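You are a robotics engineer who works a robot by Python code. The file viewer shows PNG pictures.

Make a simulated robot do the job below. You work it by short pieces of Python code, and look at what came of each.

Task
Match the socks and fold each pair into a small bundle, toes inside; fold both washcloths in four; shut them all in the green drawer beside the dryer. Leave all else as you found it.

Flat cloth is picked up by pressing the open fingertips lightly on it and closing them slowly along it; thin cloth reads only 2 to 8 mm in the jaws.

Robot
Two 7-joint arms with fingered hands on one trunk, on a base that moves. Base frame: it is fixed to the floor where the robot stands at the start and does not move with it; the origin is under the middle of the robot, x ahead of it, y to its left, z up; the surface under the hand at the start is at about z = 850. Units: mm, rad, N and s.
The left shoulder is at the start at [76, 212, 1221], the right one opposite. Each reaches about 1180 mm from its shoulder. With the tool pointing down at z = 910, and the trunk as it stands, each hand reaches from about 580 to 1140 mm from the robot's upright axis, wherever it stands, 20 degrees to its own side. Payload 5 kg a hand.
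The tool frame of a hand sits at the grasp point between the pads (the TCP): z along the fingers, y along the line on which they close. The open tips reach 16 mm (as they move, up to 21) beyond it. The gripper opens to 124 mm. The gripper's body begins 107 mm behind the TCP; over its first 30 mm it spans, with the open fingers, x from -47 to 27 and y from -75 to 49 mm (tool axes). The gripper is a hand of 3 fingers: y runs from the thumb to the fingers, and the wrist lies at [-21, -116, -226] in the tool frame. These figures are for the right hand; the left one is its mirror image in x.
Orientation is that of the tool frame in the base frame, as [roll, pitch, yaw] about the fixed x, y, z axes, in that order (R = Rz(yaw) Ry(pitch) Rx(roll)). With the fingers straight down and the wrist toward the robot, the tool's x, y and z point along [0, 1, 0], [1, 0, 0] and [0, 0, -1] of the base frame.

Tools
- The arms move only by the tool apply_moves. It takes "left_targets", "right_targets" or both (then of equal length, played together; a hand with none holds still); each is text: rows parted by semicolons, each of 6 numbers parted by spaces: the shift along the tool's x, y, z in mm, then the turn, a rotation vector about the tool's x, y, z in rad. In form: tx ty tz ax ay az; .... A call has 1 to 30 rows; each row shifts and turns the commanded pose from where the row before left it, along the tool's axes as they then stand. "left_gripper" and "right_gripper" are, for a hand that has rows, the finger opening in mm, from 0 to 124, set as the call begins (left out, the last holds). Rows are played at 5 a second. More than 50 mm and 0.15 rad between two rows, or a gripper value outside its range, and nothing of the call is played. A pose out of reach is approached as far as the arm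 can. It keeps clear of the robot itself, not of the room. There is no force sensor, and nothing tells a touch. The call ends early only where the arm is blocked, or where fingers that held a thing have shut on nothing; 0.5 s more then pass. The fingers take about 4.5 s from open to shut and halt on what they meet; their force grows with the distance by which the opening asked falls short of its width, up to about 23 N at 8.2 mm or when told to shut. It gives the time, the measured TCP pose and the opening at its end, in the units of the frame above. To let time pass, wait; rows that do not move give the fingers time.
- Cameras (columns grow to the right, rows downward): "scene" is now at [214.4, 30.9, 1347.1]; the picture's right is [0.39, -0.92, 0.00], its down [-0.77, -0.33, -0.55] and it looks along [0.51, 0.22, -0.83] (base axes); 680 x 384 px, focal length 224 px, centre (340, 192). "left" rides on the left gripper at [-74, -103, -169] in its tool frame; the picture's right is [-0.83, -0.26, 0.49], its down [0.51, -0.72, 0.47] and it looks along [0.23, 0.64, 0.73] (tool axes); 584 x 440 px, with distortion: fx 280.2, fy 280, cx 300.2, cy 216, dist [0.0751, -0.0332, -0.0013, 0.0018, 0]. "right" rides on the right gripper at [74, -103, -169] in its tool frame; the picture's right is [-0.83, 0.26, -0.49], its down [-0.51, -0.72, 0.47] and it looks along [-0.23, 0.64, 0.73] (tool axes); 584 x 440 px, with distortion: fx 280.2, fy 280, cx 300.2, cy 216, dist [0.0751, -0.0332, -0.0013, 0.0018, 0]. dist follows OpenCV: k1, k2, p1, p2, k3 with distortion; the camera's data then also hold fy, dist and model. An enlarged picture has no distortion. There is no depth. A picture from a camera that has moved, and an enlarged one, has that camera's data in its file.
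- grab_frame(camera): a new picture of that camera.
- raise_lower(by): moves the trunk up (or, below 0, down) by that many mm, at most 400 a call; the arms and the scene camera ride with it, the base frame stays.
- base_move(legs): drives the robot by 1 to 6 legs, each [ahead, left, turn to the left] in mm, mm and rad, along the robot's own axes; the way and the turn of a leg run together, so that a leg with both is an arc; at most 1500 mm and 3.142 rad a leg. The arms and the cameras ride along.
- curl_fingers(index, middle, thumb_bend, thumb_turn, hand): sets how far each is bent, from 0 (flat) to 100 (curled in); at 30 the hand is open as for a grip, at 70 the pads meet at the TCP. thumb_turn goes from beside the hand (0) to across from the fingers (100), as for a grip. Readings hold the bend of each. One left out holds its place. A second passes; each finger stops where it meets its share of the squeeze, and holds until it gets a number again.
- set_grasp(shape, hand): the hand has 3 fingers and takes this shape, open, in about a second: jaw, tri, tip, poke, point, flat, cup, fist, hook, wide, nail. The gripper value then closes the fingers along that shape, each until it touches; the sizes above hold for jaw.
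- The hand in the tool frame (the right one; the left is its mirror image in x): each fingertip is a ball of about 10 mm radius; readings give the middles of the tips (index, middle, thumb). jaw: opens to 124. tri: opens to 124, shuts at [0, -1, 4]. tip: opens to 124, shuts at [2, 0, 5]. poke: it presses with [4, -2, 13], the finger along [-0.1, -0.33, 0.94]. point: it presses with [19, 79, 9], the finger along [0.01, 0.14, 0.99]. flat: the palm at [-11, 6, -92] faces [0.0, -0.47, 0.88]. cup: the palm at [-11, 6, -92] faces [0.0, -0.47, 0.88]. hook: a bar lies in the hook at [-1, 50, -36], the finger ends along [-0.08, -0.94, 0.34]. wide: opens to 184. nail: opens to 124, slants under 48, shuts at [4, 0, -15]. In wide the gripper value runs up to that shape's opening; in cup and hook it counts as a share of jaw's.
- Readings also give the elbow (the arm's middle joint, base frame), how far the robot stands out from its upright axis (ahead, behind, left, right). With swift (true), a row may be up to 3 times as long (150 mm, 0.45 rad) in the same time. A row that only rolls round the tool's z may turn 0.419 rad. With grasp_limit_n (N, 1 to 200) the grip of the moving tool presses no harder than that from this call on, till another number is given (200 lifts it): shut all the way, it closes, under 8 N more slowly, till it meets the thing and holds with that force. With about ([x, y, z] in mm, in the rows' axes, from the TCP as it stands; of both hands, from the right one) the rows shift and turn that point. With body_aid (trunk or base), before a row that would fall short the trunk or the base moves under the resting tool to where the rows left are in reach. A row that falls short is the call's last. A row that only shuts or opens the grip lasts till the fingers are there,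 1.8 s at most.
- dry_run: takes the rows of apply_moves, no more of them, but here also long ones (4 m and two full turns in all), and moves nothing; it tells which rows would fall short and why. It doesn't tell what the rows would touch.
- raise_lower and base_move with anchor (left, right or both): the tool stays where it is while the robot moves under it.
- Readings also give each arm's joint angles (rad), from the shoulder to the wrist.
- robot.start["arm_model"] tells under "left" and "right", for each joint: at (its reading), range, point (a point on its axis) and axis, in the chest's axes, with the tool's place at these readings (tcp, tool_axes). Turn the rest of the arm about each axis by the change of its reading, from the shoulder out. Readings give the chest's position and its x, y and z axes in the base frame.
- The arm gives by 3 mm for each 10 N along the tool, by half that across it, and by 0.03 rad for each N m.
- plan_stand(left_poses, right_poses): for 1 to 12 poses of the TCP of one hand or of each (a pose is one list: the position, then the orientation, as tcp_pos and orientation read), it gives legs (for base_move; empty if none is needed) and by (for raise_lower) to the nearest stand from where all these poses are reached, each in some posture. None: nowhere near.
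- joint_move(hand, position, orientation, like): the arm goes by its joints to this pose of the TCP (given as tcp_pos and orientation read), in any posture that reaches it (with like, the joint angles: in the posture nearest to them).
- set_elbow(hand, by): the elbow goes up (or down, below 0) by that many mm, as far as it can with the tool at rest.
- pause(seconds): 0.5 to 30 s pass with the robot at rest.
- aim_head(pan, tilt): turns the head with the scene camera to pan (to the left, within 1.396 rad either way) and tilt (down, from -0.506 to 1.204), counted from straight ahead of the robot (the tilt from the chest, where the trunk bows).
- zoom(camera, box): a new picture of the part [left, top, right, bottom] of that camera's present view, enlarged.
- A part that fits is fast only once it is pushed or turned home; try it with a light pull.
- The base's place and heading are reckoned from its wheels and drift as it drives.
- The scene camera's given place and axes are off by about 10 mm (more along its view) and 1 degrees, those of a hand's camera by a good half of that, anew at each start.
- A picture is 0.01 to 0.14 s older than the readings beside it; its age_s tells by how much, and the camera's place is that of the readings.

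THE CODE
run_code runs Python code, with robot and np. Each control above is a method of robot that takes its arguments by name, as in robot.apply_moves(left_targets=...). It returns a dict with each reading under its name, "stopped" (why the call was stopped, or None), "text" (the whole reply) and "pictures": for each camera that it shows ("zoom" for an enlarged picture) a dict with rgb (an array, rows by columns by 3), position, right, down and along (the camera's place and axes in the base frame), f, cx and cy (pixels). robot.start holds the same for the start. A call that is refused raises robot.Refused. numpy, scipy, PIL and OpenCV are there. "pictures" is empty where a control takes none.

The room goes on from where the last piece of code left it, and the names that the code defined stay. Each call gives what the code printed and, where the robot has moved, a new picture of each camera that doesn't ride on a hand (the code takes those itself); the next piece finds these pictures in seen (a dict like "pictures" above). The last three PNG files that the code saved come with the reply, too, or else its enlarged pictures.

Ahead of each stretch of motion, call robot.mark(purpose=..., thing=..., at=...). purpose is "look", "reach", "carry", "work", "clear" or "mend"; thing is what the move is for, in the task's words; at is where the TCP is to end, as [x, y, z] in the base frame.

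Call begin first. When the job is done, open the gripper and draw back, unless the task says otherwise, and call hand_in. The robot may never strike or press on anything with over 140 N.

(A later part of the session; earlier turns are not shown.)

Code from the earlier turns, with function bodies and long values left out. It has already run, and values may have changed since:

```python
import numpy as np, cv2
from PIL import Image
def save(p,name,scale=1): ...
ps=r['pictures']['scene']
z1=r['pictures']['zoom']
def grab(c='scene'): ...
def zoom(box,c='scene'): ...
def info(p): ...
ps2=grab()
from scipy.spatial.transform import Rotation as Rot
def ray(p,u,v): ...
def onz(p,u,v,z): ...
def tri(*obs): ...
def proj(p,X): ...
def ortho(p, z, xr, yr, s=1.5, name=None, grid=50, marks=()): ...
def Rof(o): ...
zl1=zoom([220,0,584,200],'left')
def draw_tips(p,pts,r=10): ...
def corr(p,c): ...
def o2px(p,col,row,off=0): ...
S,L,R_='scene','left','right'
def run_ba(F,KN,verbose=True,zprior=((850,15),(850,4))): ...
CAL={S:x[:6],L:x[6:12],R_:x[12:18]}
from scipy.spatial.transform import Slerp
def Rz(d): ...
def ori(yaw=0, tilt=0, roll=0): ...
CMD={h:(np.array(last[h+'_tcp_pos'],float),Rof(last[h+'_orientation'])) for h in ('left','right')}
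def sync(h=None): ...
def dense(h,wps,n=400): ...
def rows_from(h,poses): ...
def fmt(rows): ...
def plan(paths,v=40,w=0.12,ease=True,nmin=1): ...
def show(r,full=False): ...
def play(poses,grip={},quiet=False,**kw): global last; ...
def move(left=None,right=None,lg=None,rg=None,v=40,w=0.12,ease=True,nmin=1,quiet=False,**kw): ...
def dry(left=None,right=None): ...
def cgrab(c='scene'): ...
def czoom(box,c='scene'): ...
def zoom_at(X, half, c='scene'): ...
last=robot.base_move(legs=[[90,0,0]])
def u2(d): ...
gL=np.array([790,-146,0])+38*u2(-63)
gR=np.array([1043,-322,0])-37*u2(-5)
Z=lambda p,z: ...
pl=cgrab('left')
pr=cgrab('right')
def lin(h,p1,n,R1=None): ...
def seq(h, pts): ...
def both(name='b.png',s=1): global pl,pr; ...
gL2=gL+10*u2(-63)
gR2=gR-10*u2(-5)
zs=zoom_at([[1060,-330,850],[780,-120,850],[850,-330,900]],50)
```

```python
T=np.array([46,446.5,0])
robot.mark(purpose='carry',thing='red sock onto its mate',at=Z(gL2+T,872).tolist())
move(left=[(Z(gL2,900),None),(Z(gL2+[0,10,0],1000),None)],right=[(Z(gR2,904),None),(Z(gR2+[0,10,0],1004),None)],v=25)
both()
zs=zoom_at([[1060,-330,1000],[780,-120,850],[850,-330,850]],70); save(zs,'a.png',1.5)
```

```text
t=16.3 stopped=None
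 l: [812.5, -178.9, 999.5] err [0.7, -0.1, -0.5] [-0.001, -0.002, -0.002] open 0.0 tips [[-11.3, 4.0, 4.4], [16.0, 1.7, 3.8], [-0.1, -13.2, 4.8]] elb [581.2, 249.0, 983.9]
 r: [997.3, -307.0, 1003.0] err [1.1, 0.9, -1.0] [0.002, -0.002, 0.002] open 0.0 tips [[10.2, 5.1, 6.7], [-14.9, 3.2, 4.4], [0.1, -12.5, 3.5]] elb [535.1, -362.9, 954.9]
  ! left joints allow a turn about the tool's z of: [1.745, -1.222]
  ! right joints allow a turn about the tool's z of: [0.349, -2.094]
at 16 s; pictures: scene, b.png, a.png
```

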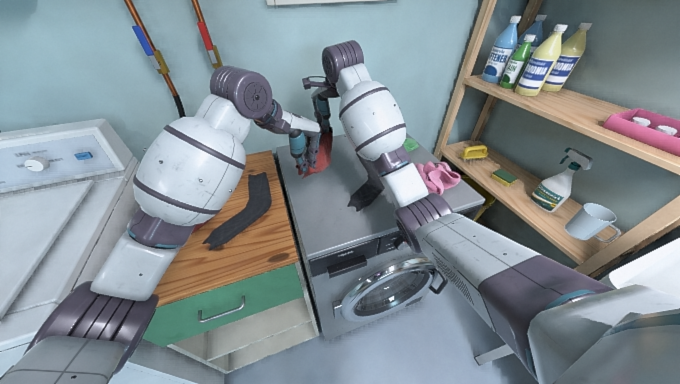

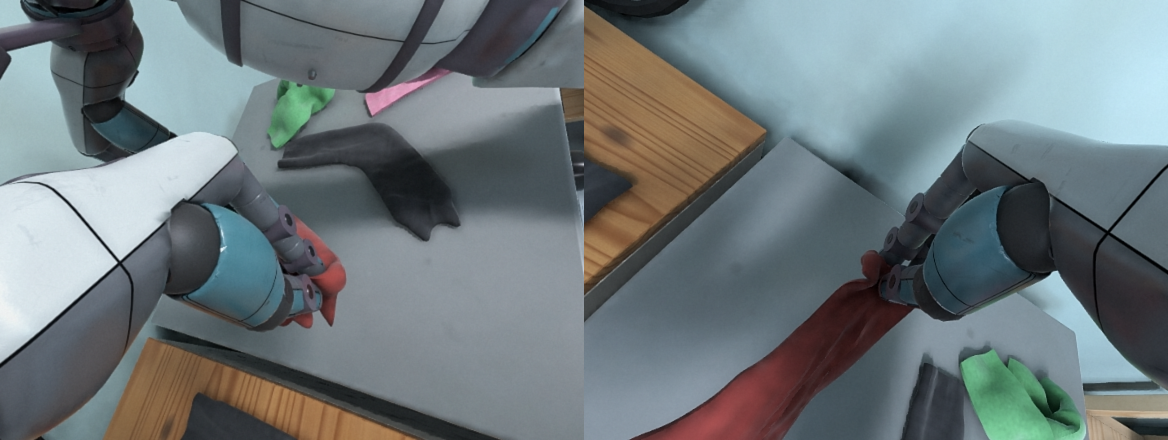

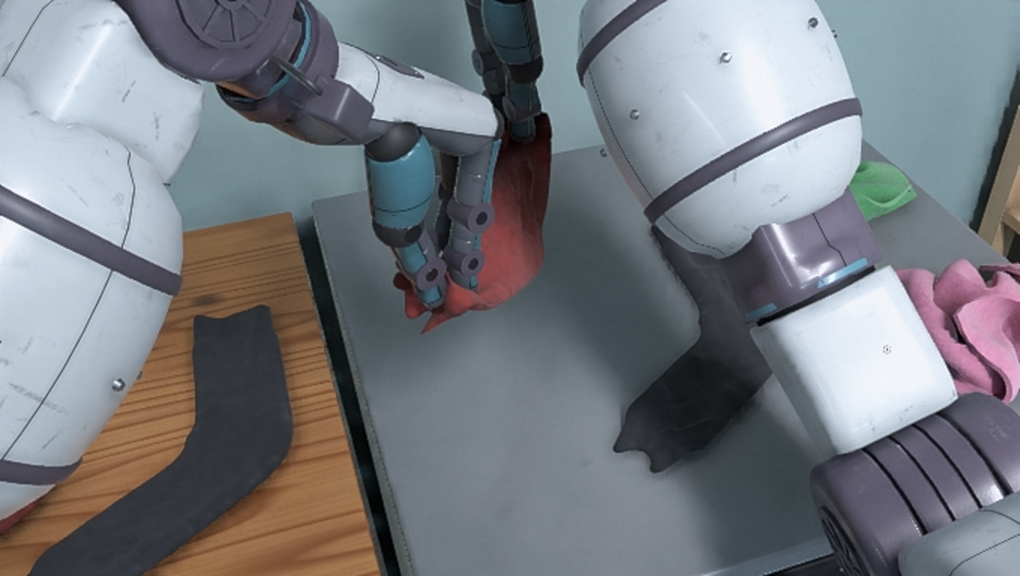

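```python
cps=corr(ps,CAL[S]); cps2=corr(ps2,CAL[S]); cz1=corr(z1,CAL[S]); czl1=corr(zl1,CAL[L])
save(zl1,'a.png',1.5)
print(tri((cz1,52,178),(cps2,131/2,585/2)))
pl0=corr(dict(position=np.array([390.7,265.6,1053.]),right=np.array([-0.2642,-0.8321,-0.4878]),down=np.array([-0.7239,0.5052,-0.4698]),along=np.array([0.6374,0.229,-0.7358]),f=280.2,cx=300.2,cy=216.,fy=280.,dist=np.array([0.0751,-0.0332,-0.0013,0.0018,0.])),CAL[L])
print('seam',tri((cz1,76,131),(cps2,150/2,530/2),(pl0,298/1.5,197/1.5)))
print('floor corner',tri((cps,634/2,465/2),(cps2,444/2,738/2),(pl0,595/1.5,484/1.5)))
print('lid corner',tri((cps,549/2,192/2),(cps2,42/2,560/2)))
print('back corner',tri((cps,738/2,78/2),(cps2,272/2,292/2)))
print('cab floor l',tri((cps,648/2,452/2),(cps2,450/2,702/2),(pl0,594/1.5,451/1.5)))
print('drawer bl',tri((cps,630/2,349/2),(cps2,333/2,631/2),(pl0,503/1.5,356/1.5)))
print('drawer br',tri((cps,821/2,436/2),(cps2,590/2,547/2)))
print('handle L',tri((cps2,399/2,580/2),(cz1,199,319),(pl0,603/1.5,250/1.5)))
print('handle R',tri((cps2,477/2,558/2),(cz1,271,350),(pl0,735/1.5,188/1.5)))
print('handle L base',tri((cps2,399/2,565/2),(cz1,204,306),(pl0,593/1.5,236/1.5)))
print('handle R base',tri((cps2,477/2,541/2),(cz1,278,337),(pl0,719/1.5,170/1.5)))
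```

```text
(array([663.4, 396.2, 909.2]), [1.7, 1.7])
seam (array([743.3, 405.8, 909.7]), [8.7, 7.4, 1.4])
floor corner (array([672.7, 401.2,  25.9]), [3.7, 3.6, 4.0])
lid corner (array([702.1, 453.3, 948.5]), [3.3, 3.3])
back corner (array([1168.6,  310.1,  956.1]), [8.1, 8.1])
cab floor l (array([720. , 365.7,  72.4]), [5.8, 6.6, 1.4])
drawer bl (array([705.4, 359.7, 603.9]), [3.9, 2.1, 3.1])
drawer br (array([661.7, -56.2, 596.3]), [0.2, 0.2])
handle L (array([657.8, 207. , 738.8]), [1.4, 0.5, 1.6])
handle R (array([642.3, 101.2, 740.4]), [3.0, 1.7, 1.5])
handle L base (array([679.7, 206.9, 740.2]), [1.0, 1.2, 0.3])
handle R base (array([667.4,  98. , 740.9]), [0.9, 0.5, 1.1])
at 16 s; pictures: a.png
```

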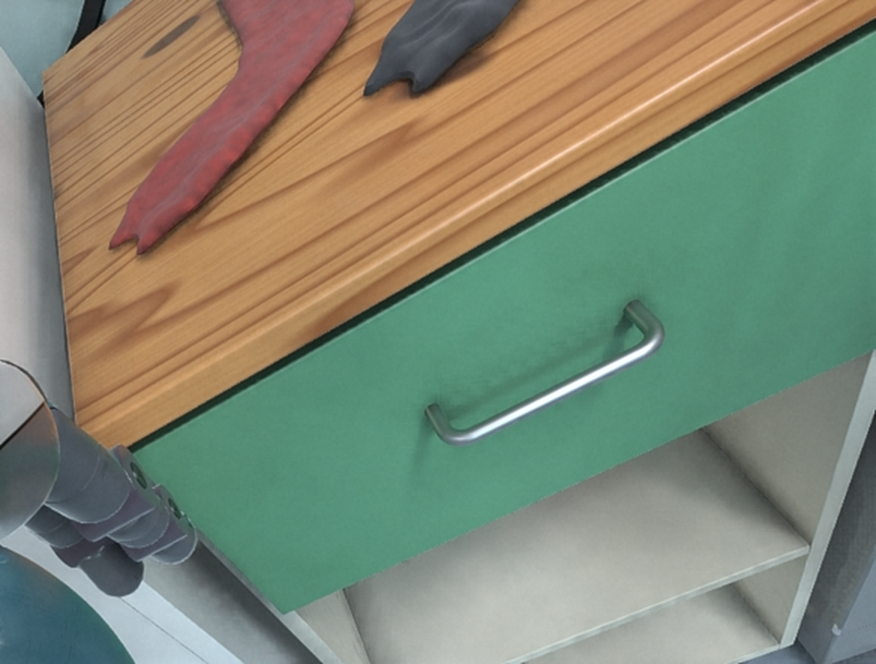

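```python
AM=robot.start['arm_model']
def fk(h,q,r=None):
    r=r or last; m=AM[h]; Rm=np.eye(3); t=np.zeros(3); pts=[]
    for a,p_,q0,qi in zip(m['axis'],m['point'],m['at'],q):
        a=np.array(a); a=a/np.linalg.norm(a); p_=np.array(p_); pts.append(Rm@p_+t)
        Q=Rot.from_rotvec(a*(qi-q0)).as_matrix(); t=Rm@(p_-Q@p_)+t; Rm=Rm@Q
    C=np.array(r['chest axes']).T; c=np.array(r['chest position'])
    pts.append(Rm@np.array(m['tcp'])+t)
    return np.array(pts)@C.T+c, C@Rm@np.array(m['tool_axes']).T
ROOM=-6.8
def box_dist(X,corner,size):
    # box in room axes: from corner, size along (room x, room y, z), may be negative
    d=Rz(ROOM).T@(np.asarray(X)-np.array(corner,float)); lo=np.minimum(0,size); hi=np.maximum(0,size)
    e=np.maximum(lo-d,d-hi); return np.linalg.norm(np.maximum(e,0))+min(0,e.max())
BOXES={'washer':([663,396,950],[650,690,-950]),'cab':([640,-68,850],[570,450,-850]),'dryer':([615,-90,850],[600,-600,-850])}
def arm_clear(h,elbow=None,pose=None):
    p_,R=pose or CMD[h]; w=p_+R@np.array([21 if h=='left' else -21,-116,-226]); e=np.array(last[h+'_elbow'] if elbow is None else elbow,float)
    out={}
    for n,(c,s) in BOXES.items():
        out[n]=round(min(box_dist(w+(e-w)*f,c,np.array(s))-rad for f,rad in [(0,60),(.15,50),(.3,65),(.38,76),(.46,78),(.54,76),(.62,62),(.75,50),(.88,55),(1,70)]))
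    return out
P_,Rf=fk('left',last['left_joint angles']); print(P_.round(0))
last=robot.raise_lower(by=110,anchor='both'); show(last,True)
print(arm_clear('left'),arm_clear('right'))
dry(left=[(Z(gL2+T,1000),None),(Z(gL2+T,870),None)],right=[(Z(gR2+T,1004),None),(Z(gR2+T,874),None)]);
```

```text
[[ 165.  128. 1220.]
 [ 165.  211. 1220.]
 [ 285.  231. 1144.]
 [ 581.  249.  984.]
 [ 666.  150. 1050.]
 [ 779.  -66. 1225.]
 [ 794.  -96. 1181.]
 [ 813. -180. 1000.]]
t=18.8 stopped=None
 l: [812.4, -178.9, 998.3] err [0.6, -0.1, -1.7] [-0.001, -0.003, -0.002] open 0.0 tips [[-11.3, 4.0, 4.4], [16.0, 1.7, 3.8], [-0.1, -13.2, 4.8]] elb [521.9, 263.9, 1077.1] q [1.208, 0.169, -0.906, 1.508, 0.934, -1.321, -0.119]
 r: [997.2, -307.4, 1001.5] err [1.0, 0.5, -2.5] [0.004, -0.001, 0.0] open 0.0 tips [[10.2, 5.1, 6.7], [-14.9, 3.2, 4.4], [0.1, -12.5, 3.5]] elb [477.0, -352.0, 1047.0] q [1.068, 0.311, -0.188, 1.314, 0.302, -1.429, 0.141]
 base [94.8, -4.0, -0.002] chest [105.7, -0.2, 1346.1] [0.9641, -0.0004, -0.2657] head [-0.452, 0.75]
{'washer': 161, 'cab': 206, 'dryer': 278} {'washer': 671, 'cab': 311, 'dryer': 154}
every row is in reach
left fingertips at the last pose, as now bent (base frame): [[851.0, 249.0, 864.0], [874.0, 263.0, 865.0], [853.0, 269.0, 864.0]]
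right fingertips at the last pose, as now bent (base frame): [[1049.0, 139.0, 867.0], [1046.0, 114.0, 869.0], [1031.0, 130.0, 869.0]]
at 19 s; pictures: scene
```

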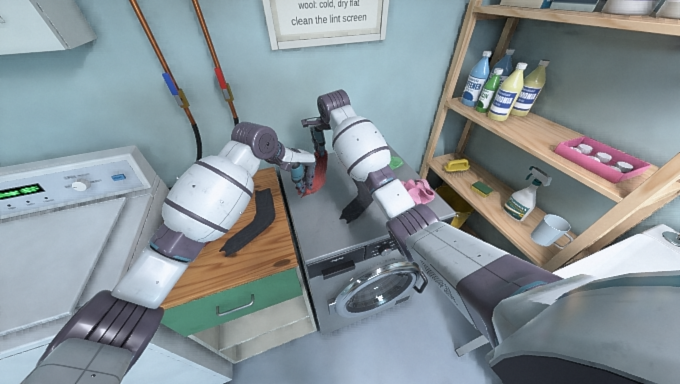

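```python
hd=np.array([-0.576,-0.817,0])
move(left=[(Z(gL2+T*0.7,1000),None),(Z(gL2+T+20*hd,965),None)],right=[(Z(gR2+T*0.7,1004),None),(Z(gR2+T+20*hd,969),None)],v=36)
print(arm_clear('left'),arm_clear('right'))
last=robot.aim_head(pan=0.15,tilt=0.65)
both()
zs=zoom_at([[1100,120,900],[830,310,900],[880,100,850]],60); save(zs,'a.png',1.5)
Image.fromarray(np.hstack([ortho(q,853,(750,1150),(20,380),s=1.3) for q in (zs,pl,pr)])).save('c.png')
```

```text
t=22.1 stopped=None
 l: [846.6, 241.7, 964.3] err [0.3, 0.3, -0.7] [-0.0, -0.0, 0.0] open 0.0 tips [[-11.3, 4.0, 4.4], [16.0, 1.7, 3.8], [-0.1, -13.2, 4.8]] elb [409.0, 505.9, 1092.0]
 r: [1032.3, 112.7, 967.6] err [1.6, 0.4, -1.4] [-0.002, -0.003, -0.002] open 0.0 tips [[10.2, 5.1, 6.7], [-14.9, 3.2, 4.4], [0.1, -12.5, 3.5]] elb [561.1, -164.0, 1150.0]
  ! left joints allow a turn about the tool's z of: [1.745, -1.92]
  ! right joints allow a turn about the tool's z of: [0.698, -1.222]
{'washer': 121, 'cab': 228, 'dryer': 512} {'washer': 302, 'cab': 245, 'dryer': 233}
at 24 s; pictures: scene, b.png, a.png, c.png
```

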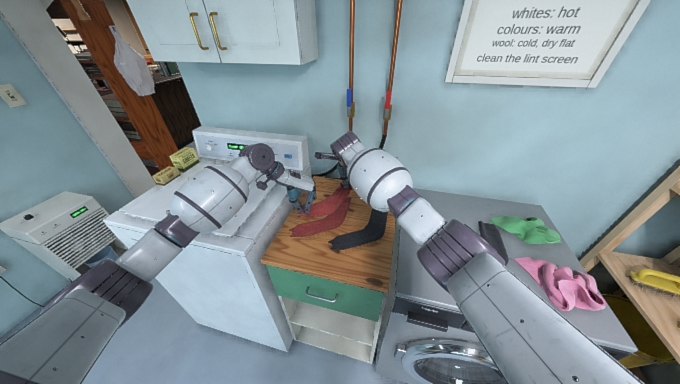

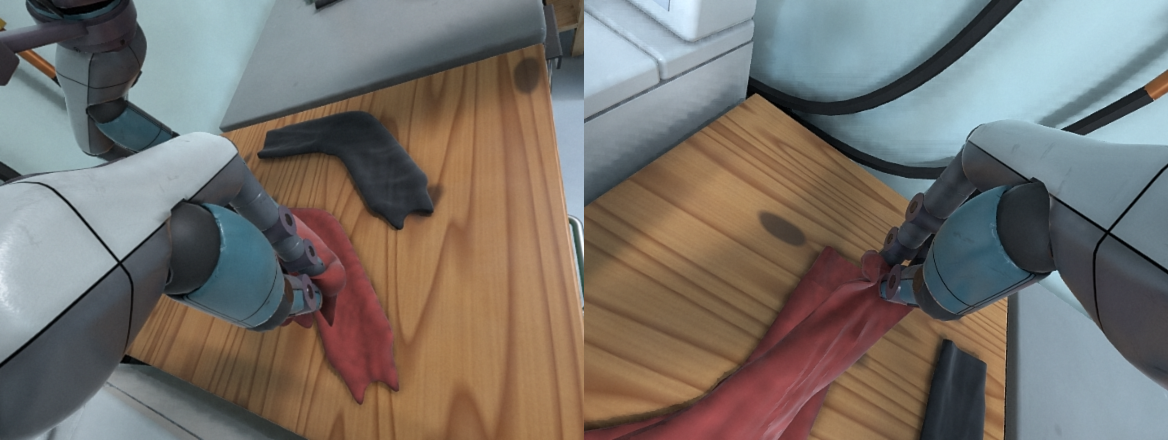

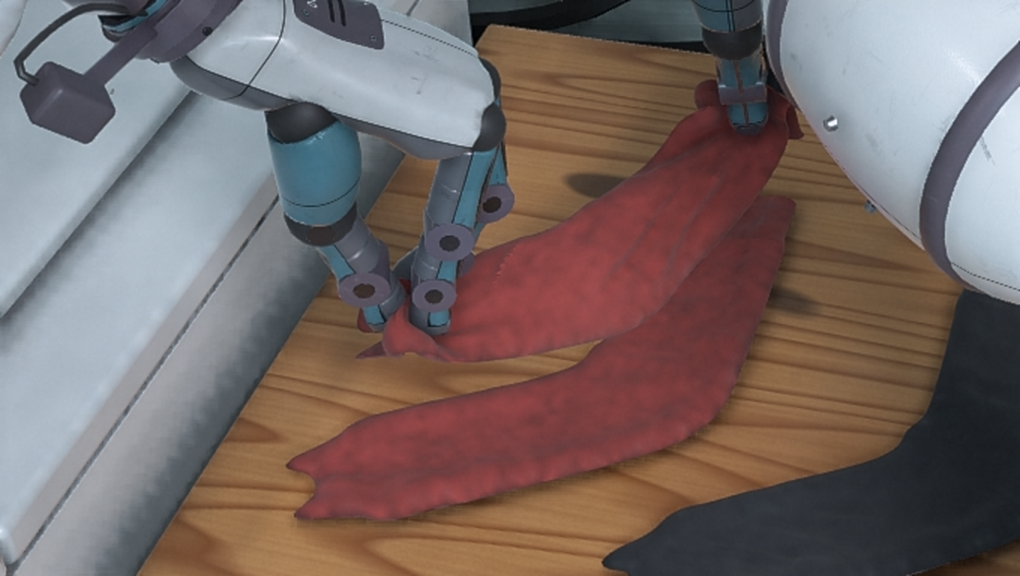

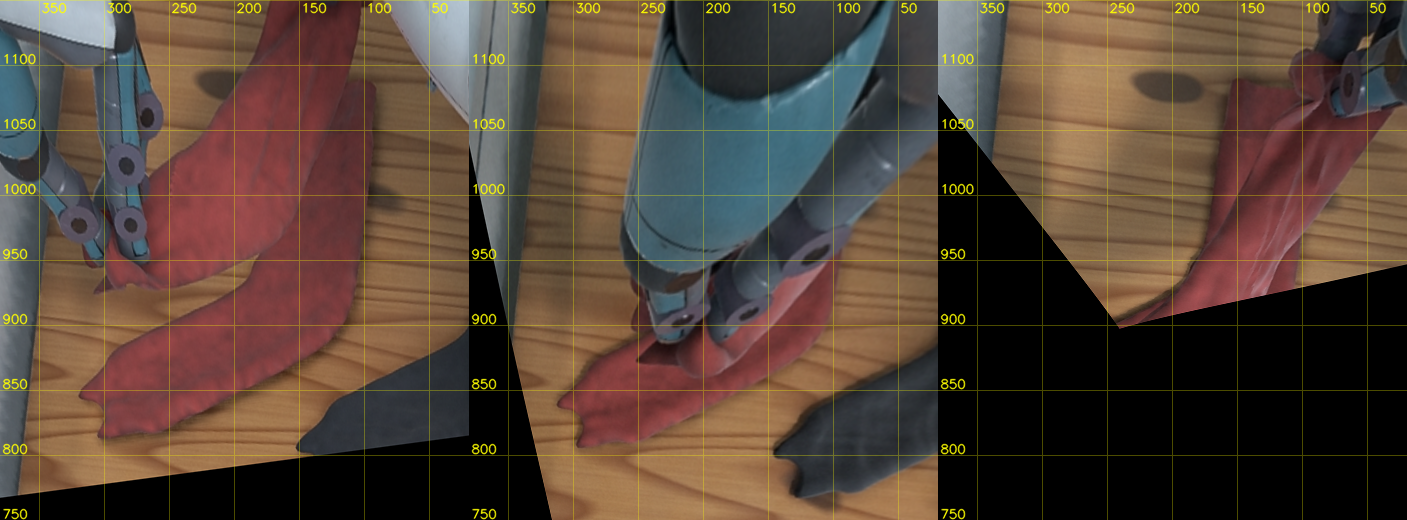

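```python
eL=gL2+[39,445,0]; eR=gR2+[41,447,0]
arc=[(72,958),(68,945),(48,930),(24,908),(5,886),(0,872)]
move(left=[(Z(eL+o*hd,z),None) for o,z in arc],right=[(Z(eR+o*hd,z+4),None) for o,z in arc],v=18)
print(arm_clear('left'))
both()
zs=zoom_at([[1100,120,880],[830,310,880],[880,100,850]],50); save(zs,'a.png',1.5)
Image.fromarray(np.hstack([ortho(q,856,(750,1150),(20,380),s=1.3) for q in (zs,pl,pr)])).save('c.png')
```

```text
t=26.3 stopped=None
 l: [851.9, 256.1, 871.5] err [1.1, -0.1, -0.5] [0.001, -0.004, 0.0] open 0.0 tips [[-11.3, 4.0, 4.4], [16.0, 1.7, 3.8], [-0.1, -13.2, 4.8]] elb [394.9, 494.1, 1063.9]
 r: [1038.9, 129.0, 874.9] err [1.7, -0.1, -1.1] [-0.002, -0.002, -0.006] open 0.0 tips [[10.2, 5.1, 6.7], [-14.9, 3.2, 4.4], [0.1, -12.5, 3.5]] elb [559.9, -136.0, 1157.1]
  ! left joints allow a turn about the tool's z of: [1.745, -2.094]
  ! right joints allow a turn about the tool's z of: [0.349, -0.873]
{'washer': 59, 'cab': 165, 'dryer': 480}
at 26 s; pictures: scene, b.png, a.png, c.png
```

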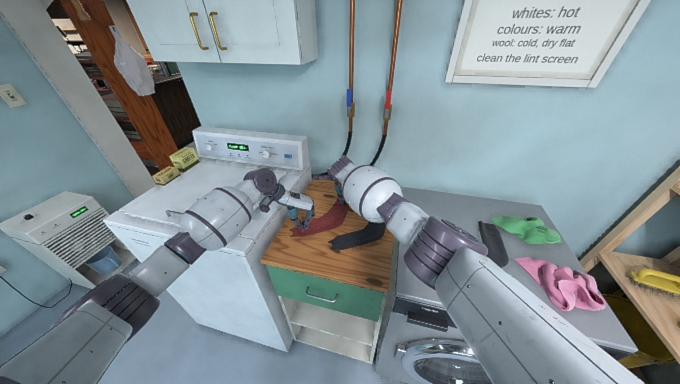

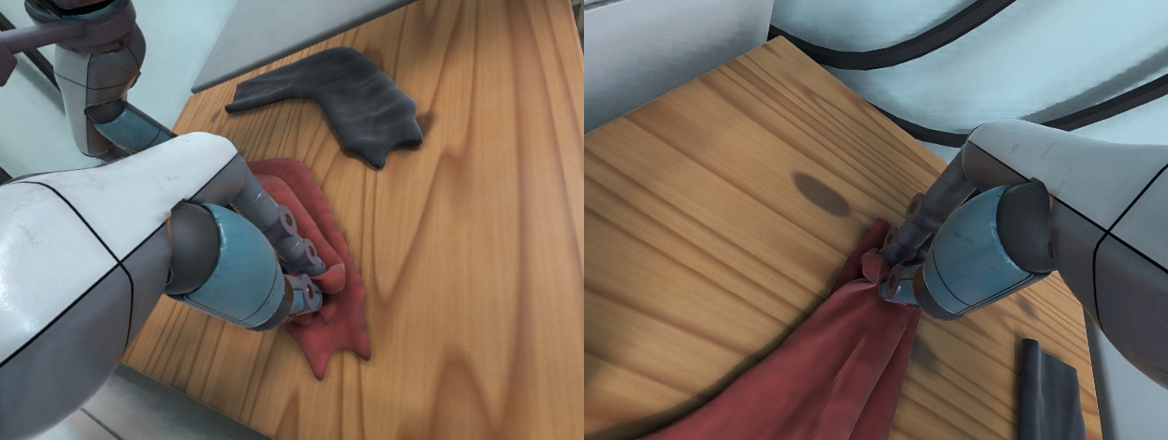

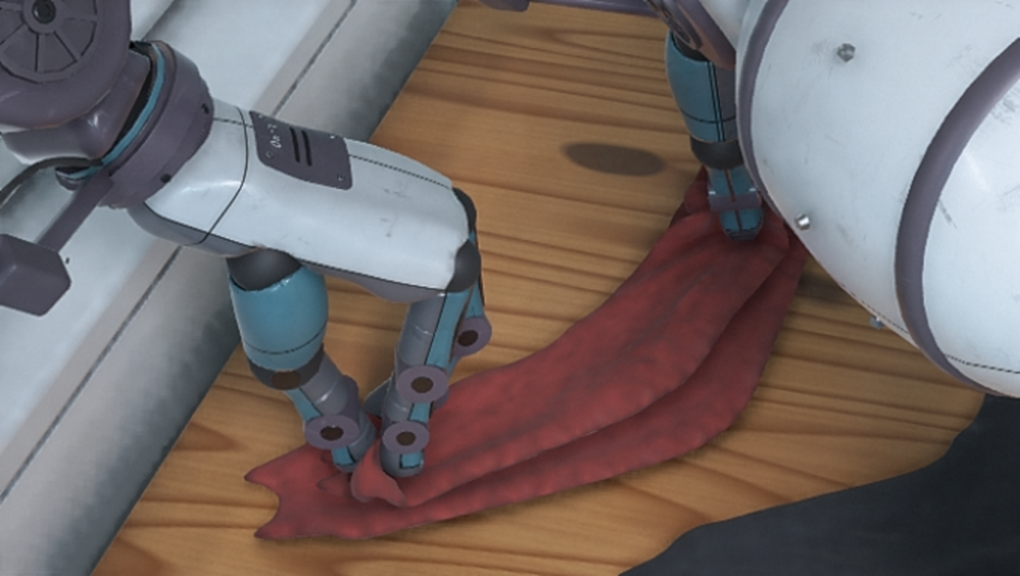

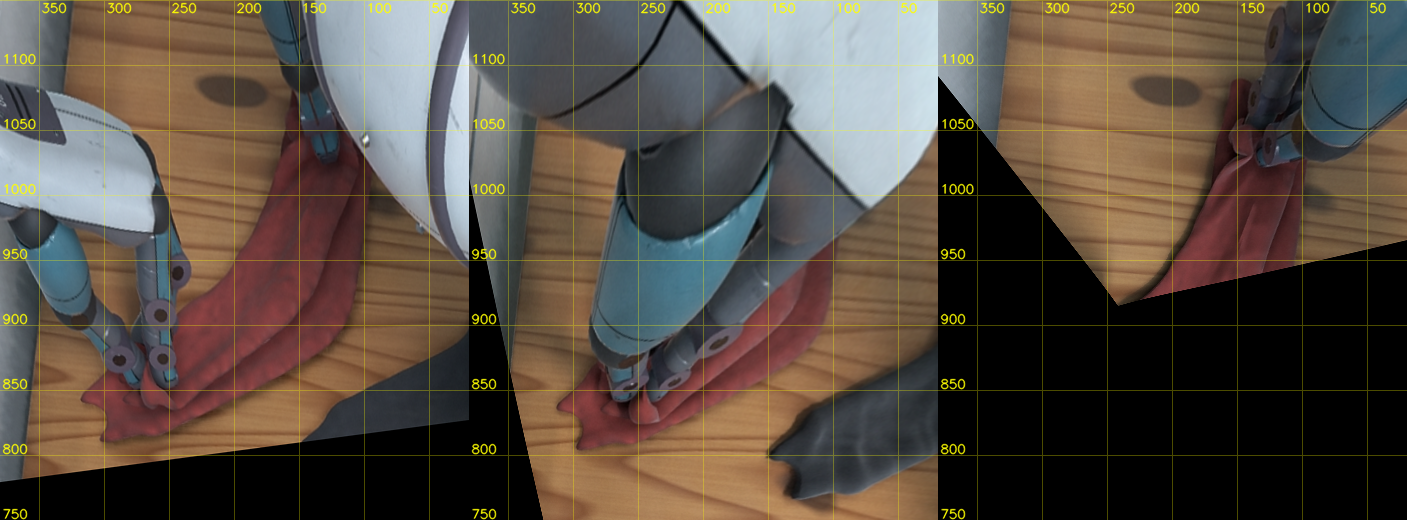

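```python
robot.mark(purpose='clear',thing='red socks',at=Z(eL,900).tolist())
oL=eL-8*u2(-63)+4*hd; oR=eR+8*u2(-5)+4*hd
play({'left':seq('left',[(Z(eL+2*hd,871),1),(Z(oL,871.5),6),(Z(oL,880),1),(Z(oL,905),2)]),'right':seq('right',[(Z(eR+2*hd,875.5),1),(Z(oR,876),6),(Z(oR,885),1),(Z(oR,915),2)])},{'left':46,'right':46})
both()
zs=zoom_at([[1100,120,880],[830,310,880],[880,100,850]],50); save(zs,'a.png',1.5)
Image.fromarray(np.hstack([ortho(q,858,(750,1150),(20,380),s=1.3) for q in (zs,pl,pr)])).save('c.png')
```

```text
t=29.0 stopped=None
 l: [845.7, 260.4, 904.9] err [0.8, 0.3, -0.1] [0.001, -0.002, 0.0] open 45.0 tips [[-7.2, 32.5, 5.3], [16.2, 32.9, 5.8], [-0.6, -34.5, 4.5]] elb [392.9, 504.9, 1074.9]
 r: [1044.8, 125.4, 913.8] err [2.0, 0.3, -1.2] [-0.002, -0.002, -0.006] open 47.5 tips [[8.3, 32.7, 4.9], [-16.0, 33.3, 4.8], [0.1, -34.8, 3.5]] elb [581.1, -157.0, 1205.1]
  ! left joints allow a turn about the tool's z of: [1.745, -2.269]
  ! right joints allow a turn about the tool's z of: [0.524, -0.873]
at 29 s; pictures: scene, b.png, a.png, c.png
```

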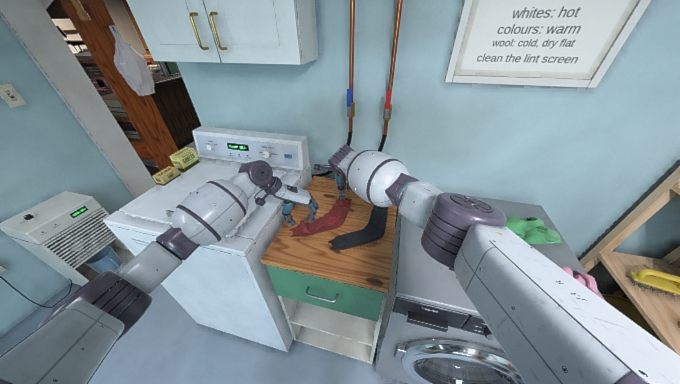

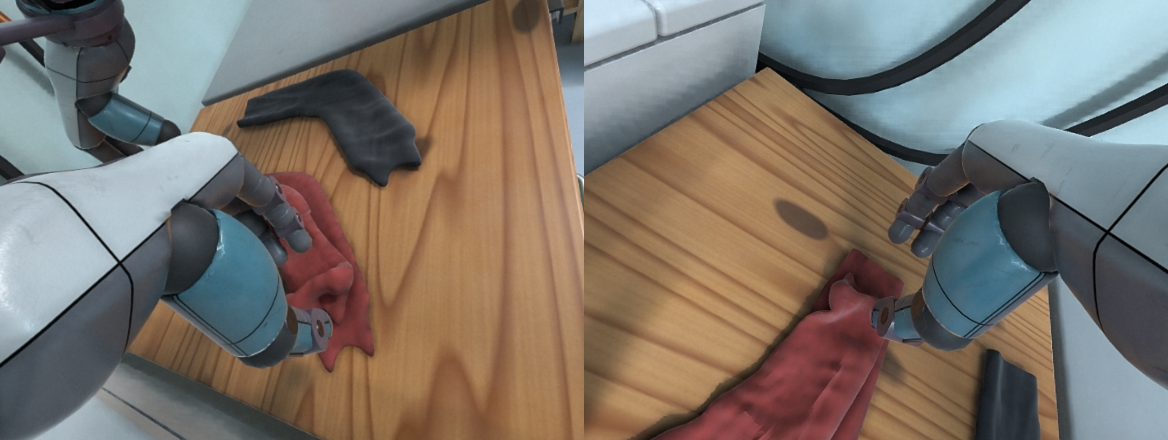

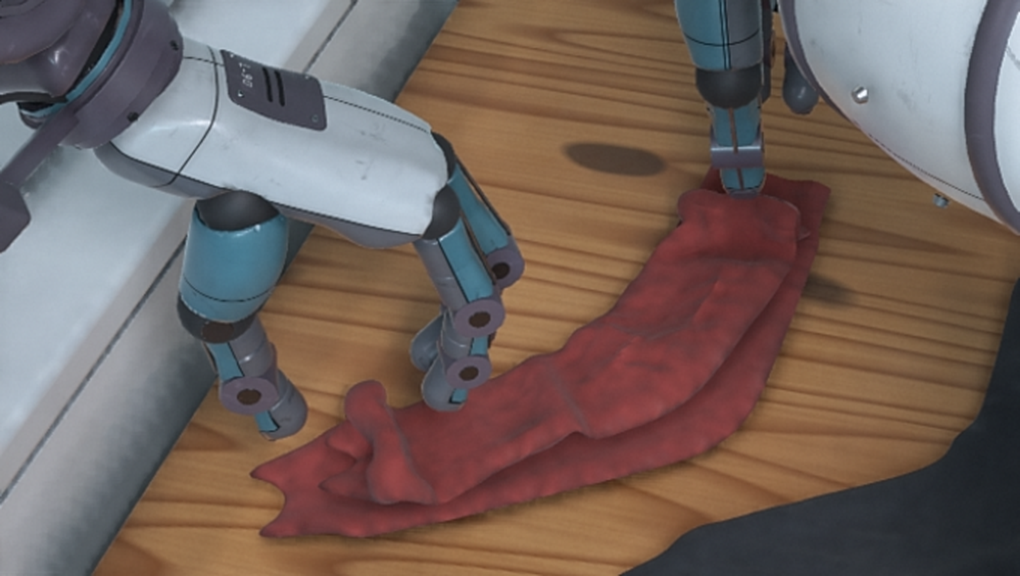

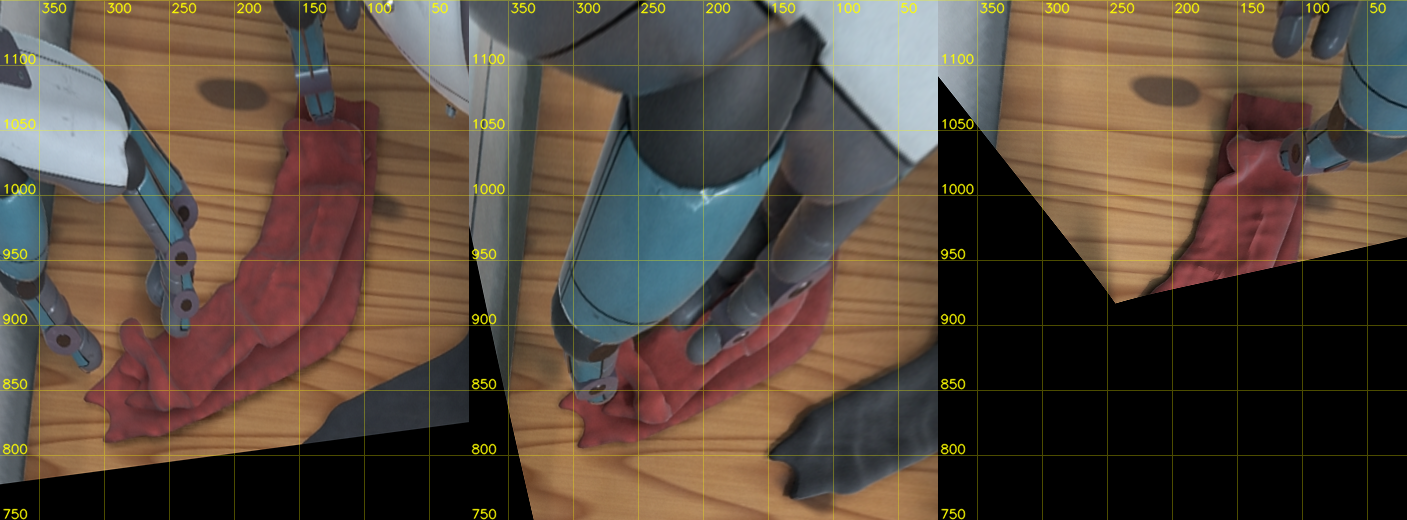

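```python
fd=u2(-63); inn=u2(27)
T0=np.array([827,292,0.])
g=T0+42*fd+3*inn
robot.mark(purpose='reach',thing='toes of the red socks',at=Z(g,866).tolist())
move(left=[(Z(g,898),ori(-63,1)),(Z(g,876),ori(-63,3.5))],right=[([1035,70,935],None),([1000,-120,945],ori(-5))],v=42)
move(left=[(Z(g,865.5),None)],v=6)
print(arm_clear('left'))
both()
zs=zoom_at([[900,150,880],[830,310,880],[880,100,850]],50); save(zs,'a.png',1.5)
```

```text
t=31.2 stopped=None
 l: [849.1, 255.6, 875.1] err [0.4, -0.3, -0.9] [0.001, -0.002, 0.0] open 45.0 tips [[-7.2, 32.5, 5.3], [16.2, 32.9, 5.8], [-0.6, -34.5, 4.5]] elb [384.1, 498.1, 1059.0]
 r: [1000.8, -120.3, 943.5] err [0.8, -0.3, -1.5] [0.004, 0.003, 0.001] open 47.5 tips [[8.3, 32.7, 4.9], [-16.0, 33.3, 4.8], [0.1, -34.8, 3.5]] elb [539.7, -407.9, 1207.1]
  ! left joints allow a turn about the tool's z of: [2.269, -4.538]
  ! right joints allow a turn about the tool's z of: [1.571, -1.571]
t=32.1 stopped=None
 l: [849.3, 255.8, 866.7] err [0.6, -0.1, 1.2] [0.003, -0.002, -0.002] open 45.2 tips [[-7.2, 32.5, 5.3], [16.2, 32.9, 5.8], [-0.6, -34.5, 4.5]] elb [384.1, 496.0, 1056.1]
 r: [1000.4, -119.9, 943.6] err [0.4, 0.1, -1.4] [0.004, 0.003, 0.001] open 47.5 tips [[8.3, 32.7, 4.9], [-16.0, 33.3, 4.8], [0.1, -34.8, 3.5]] elb [539.7, -407.9, 1207.1]
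  ! left joints allow a turn about the tool's z of: [2.269, -4.538]
{'washer': 49, 'cab': 157, 'dryer': 483}
at 32 s; pictures: scene, b.png, a.png
```

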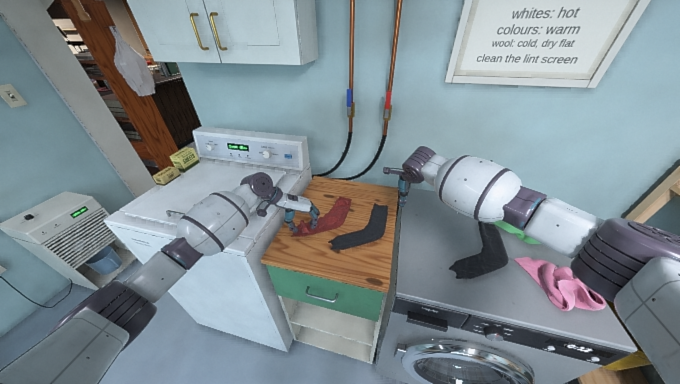

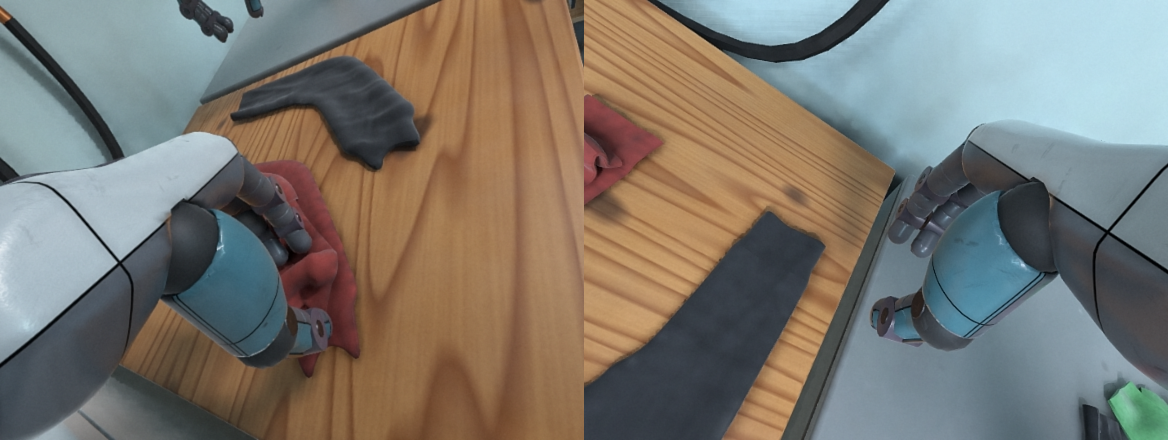

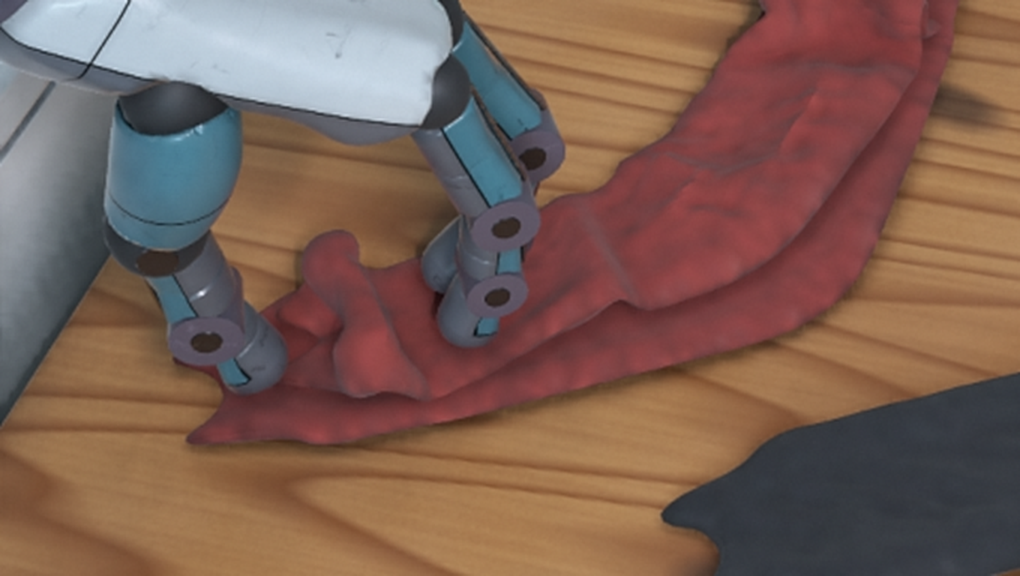

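```python
g2=g+19*fd
play({'left':seq('left',[(Z(g,864.5),1),(Z(g2,864.5),7,ori(-63,7)),(Z(g2,864.5),2)])},{'left':0})
robot.mark(purpose='work',thing='fold the toes of the red socks in',at=Z(T0+160*fd,885).tolist())
move(left=[(Z(g2+4*fd,880),ori(-63,3)),(Z(g2+22*fd,905),ori(-63,-6))],v=14)
both()
zs=zoom_at([[900,150,900],[830,310,880],[880,100,850]],50); save(zs,'a.png',1.5)
```

```text
t=34.4 stopped=None
 l: [858.5, 240.1, 867.3] err [1.1, 1.1, 2.8] [0.002, 0.001, -0.006] open 0.0 tips [[-9.2, 4.1, 4.3], [14.6, 3.7, 5.6], [0.1, -15.2, 4.1]] elb [384.8, 487.0, 1049.1]
 r: [1000.7, -119.7, 943.7] err [0.7, 0.3, -1.3] [0.004, 0.003, -0.001] open 47.5 tips [[8.3, 32.7, 4.9], [-16.0, 33.3, 4.8], [0.1, -34.8, 3.5]] elb [539.7, -407.9, 1207.1]
  ! left joints allow a turn about the tool's z of: [2.269, -2.618]
t=35.8 stopped=None
 l: [868.5, 220.0, 904.7] err [1.1, 0.6, -0.3] [-0.0, 0.002, -0.002] open 0.0 tips [[-10.0, 3.5, 5.1], [15.3, 3.4, 4.5], [1.1, -15.5, 4.2]] elb [435.9, 468.0, 1082.1]
 r: [1001.2, -119.8, 943.5] err [1.2, 0.2, -1.5] [0.004, 0.003, -0.001] open 47.5 tips [[8.3, 32.7, 4.9], [-16.0, 33.3, 4.8], [0.1, -34.8, 3.5]] elb [539.7, -407.9, 1207.1]
  ! left joints allow a turn about the tool's z of: [2.269, -2.269]
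at 36 s; pictures: scene, b.png, a.png
```

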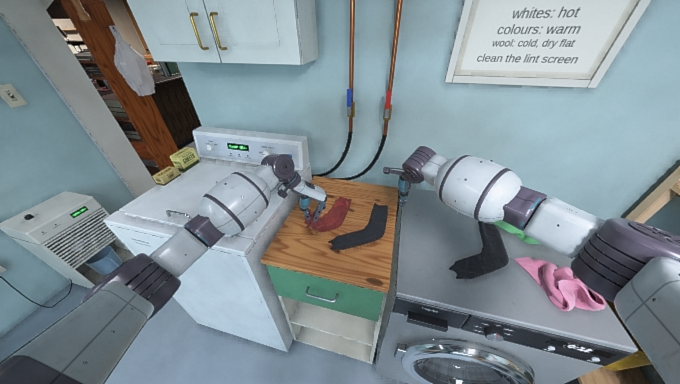

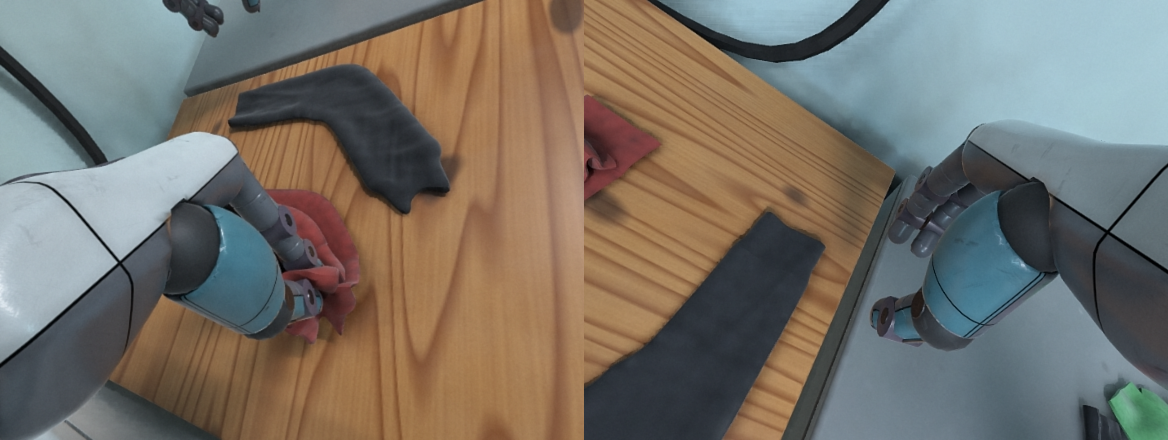

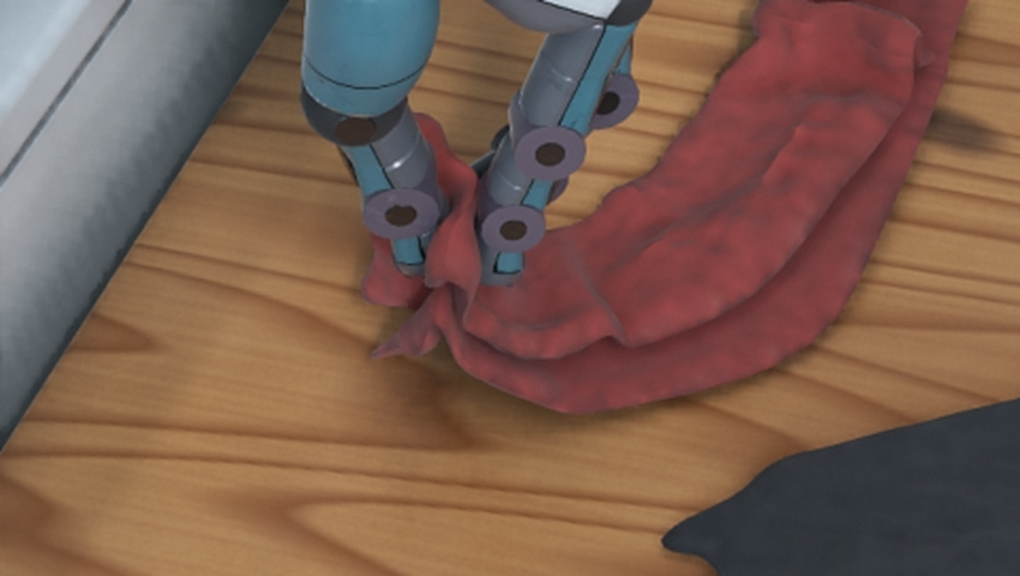

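```python
def sp(s,o=3): return T0+s*fd+o*inn
move(left=[(Z(sp(112,5),914),ori(-62,-20)),(Z(sp(143,8),904),ori(-60,-34)),(Z(sp(162,10),884),ori(-59,-42))],v=16)
both()
zs=zoom_at([[960,150,900],[850,260,880],[880,100,850]],50); save(zs,'a.png',1.5)
```

```text
t=37.6 stopped=None
 l: [910.3, 153.4, 883.6] err [0.8, 1.2, -0.4] [-0.001, -0.003, -0.002] open 0.0 tips [[-9.6, 1.6, 4.9], [16.6, 1.8, 4.0], [0.5, -16.0, 4.6]] elb [558.1, 288.9, 1152.1]
 r: [1001.4, -119.8, 943.6] err [1.4, 0.2, -1.4] [0.002, 0.003, -0.001] open 47.5 tips [[8.3, 32.7, 4.9], [-16.0, 33.3, 4.8], [0.1, -34.8, 3.5]] elb [539.7, -407.9, 1207.1]
  ! left joints allow a turn about the tool's z of: [0.349, -2.094]
at 38 s; pictures: scene, b.png, a.png
```

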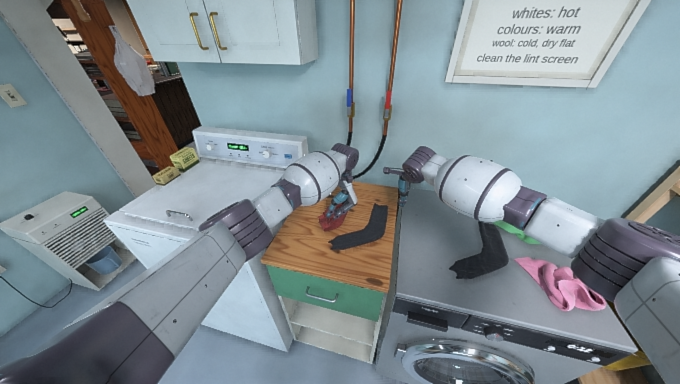

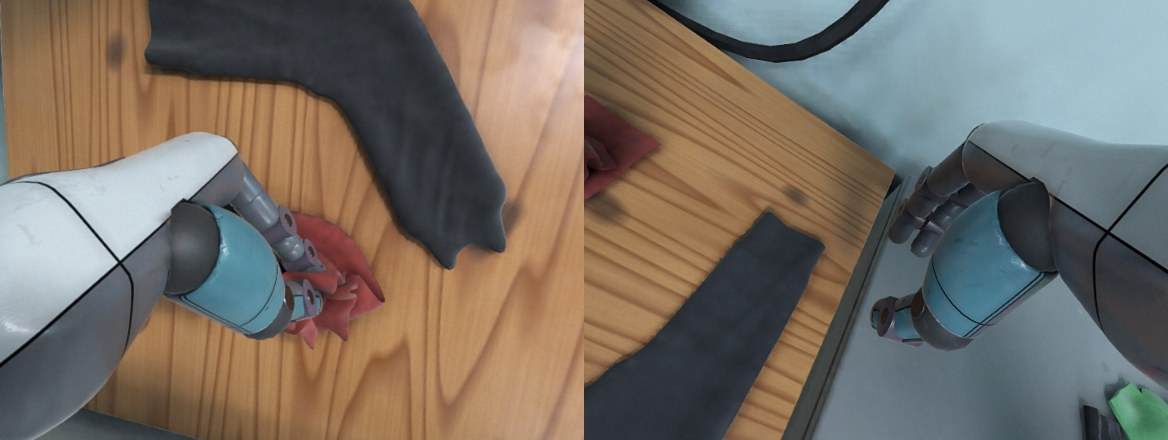

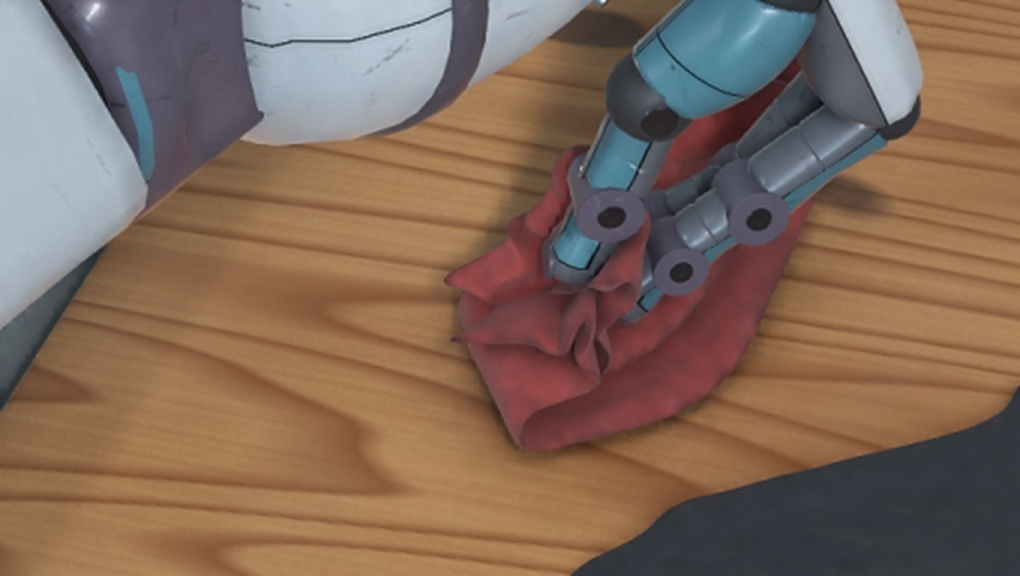

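```python
pe=np.array([925,143,882.])
move(left=[(pe,ori(-52,-42))],v=9)
robot.mark(purpose='clear',thing='red socks',at=[860,300,990])
Rt=CMD['left'][1]
play({'left':seq('left',[(pe-Rt[:,1]*8-Rt[:,2]*2,4),(pe-Rt[:,1]*9-Rt[:,2]*15,1),(pe-Rt[:,1]*9-Rt[:,2]*40,2)])},{'left':24},quiet=True)
move(left=[([925,160,960],ori(-55,-25)),([780,270,1010],ori(-60,0))],lg=46)
print(arm_clear('left'))
both()
zs=zoom_at([[1090,120,860],[870,230,880],[880,100,850]],40); save(zs,'a.png',1.5)
Image.fromarray(np.hstack([ortho(q,862,(820,1130),(50,280),s=2) for q in (zs,pl,pr)])).save('c.png')
```

```text
t=38.7 stopped=None
 l: [925.4, 143.2, 881.4] err [0.4, 0.2, -0.6] [-0.001, 0.001, 0.007] open 0.0 tips [[-9.6, 1.6, 4.9], [16.6, 1.8, 4.0], [0.5, -16.0, 4.6]] elb [568.0, 257.0, 1165.9]
 r: [1001.0, -120.0, 943.0] err [1.0, 0.0, -2.0] [0.004, 0.003, 0.001] open 47.5 tips [[8.3, 32.7, 4.9], [-16.0, 33.3, 4.8], [0.1, -34.8, 3.5]] elb [539.7, -407.9, 1207.1]
  ! left joints allow a turn about the tool's z of: [0.175, -1.047]
t=42.9 stopped=None
 l: [780.9, 270.1, 1009.3] err [0.9, 0.1, -0.7] [0.004, -0.0, -0.003] open 45.0 tips [[-8.1, 32.0, 5.3], [16.1, 32.1, 4.7], [-0.3, -34.3, 4.0]] elb [356.9, 559.3, 1107.0]
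 r: [1001.1, -120.1, 943.3] err [1.1, -0.1, -1.7] [0.004, 0.003, 0.001] open 47.5 tips [[8.3, 32.7, 4.9], [-16.0, 33.3, 4.8], [0.1, -34.8, 3.5]] elb [540.0, -408.1, 1206.9]
  ! left joints allow a turn about the tool's z of: [2.618, -1.92]
{'washer': 172, 'cab': 282, 'dryer': 558}
at 43 s; pictures: scene, b.png, a.png, c.png
```

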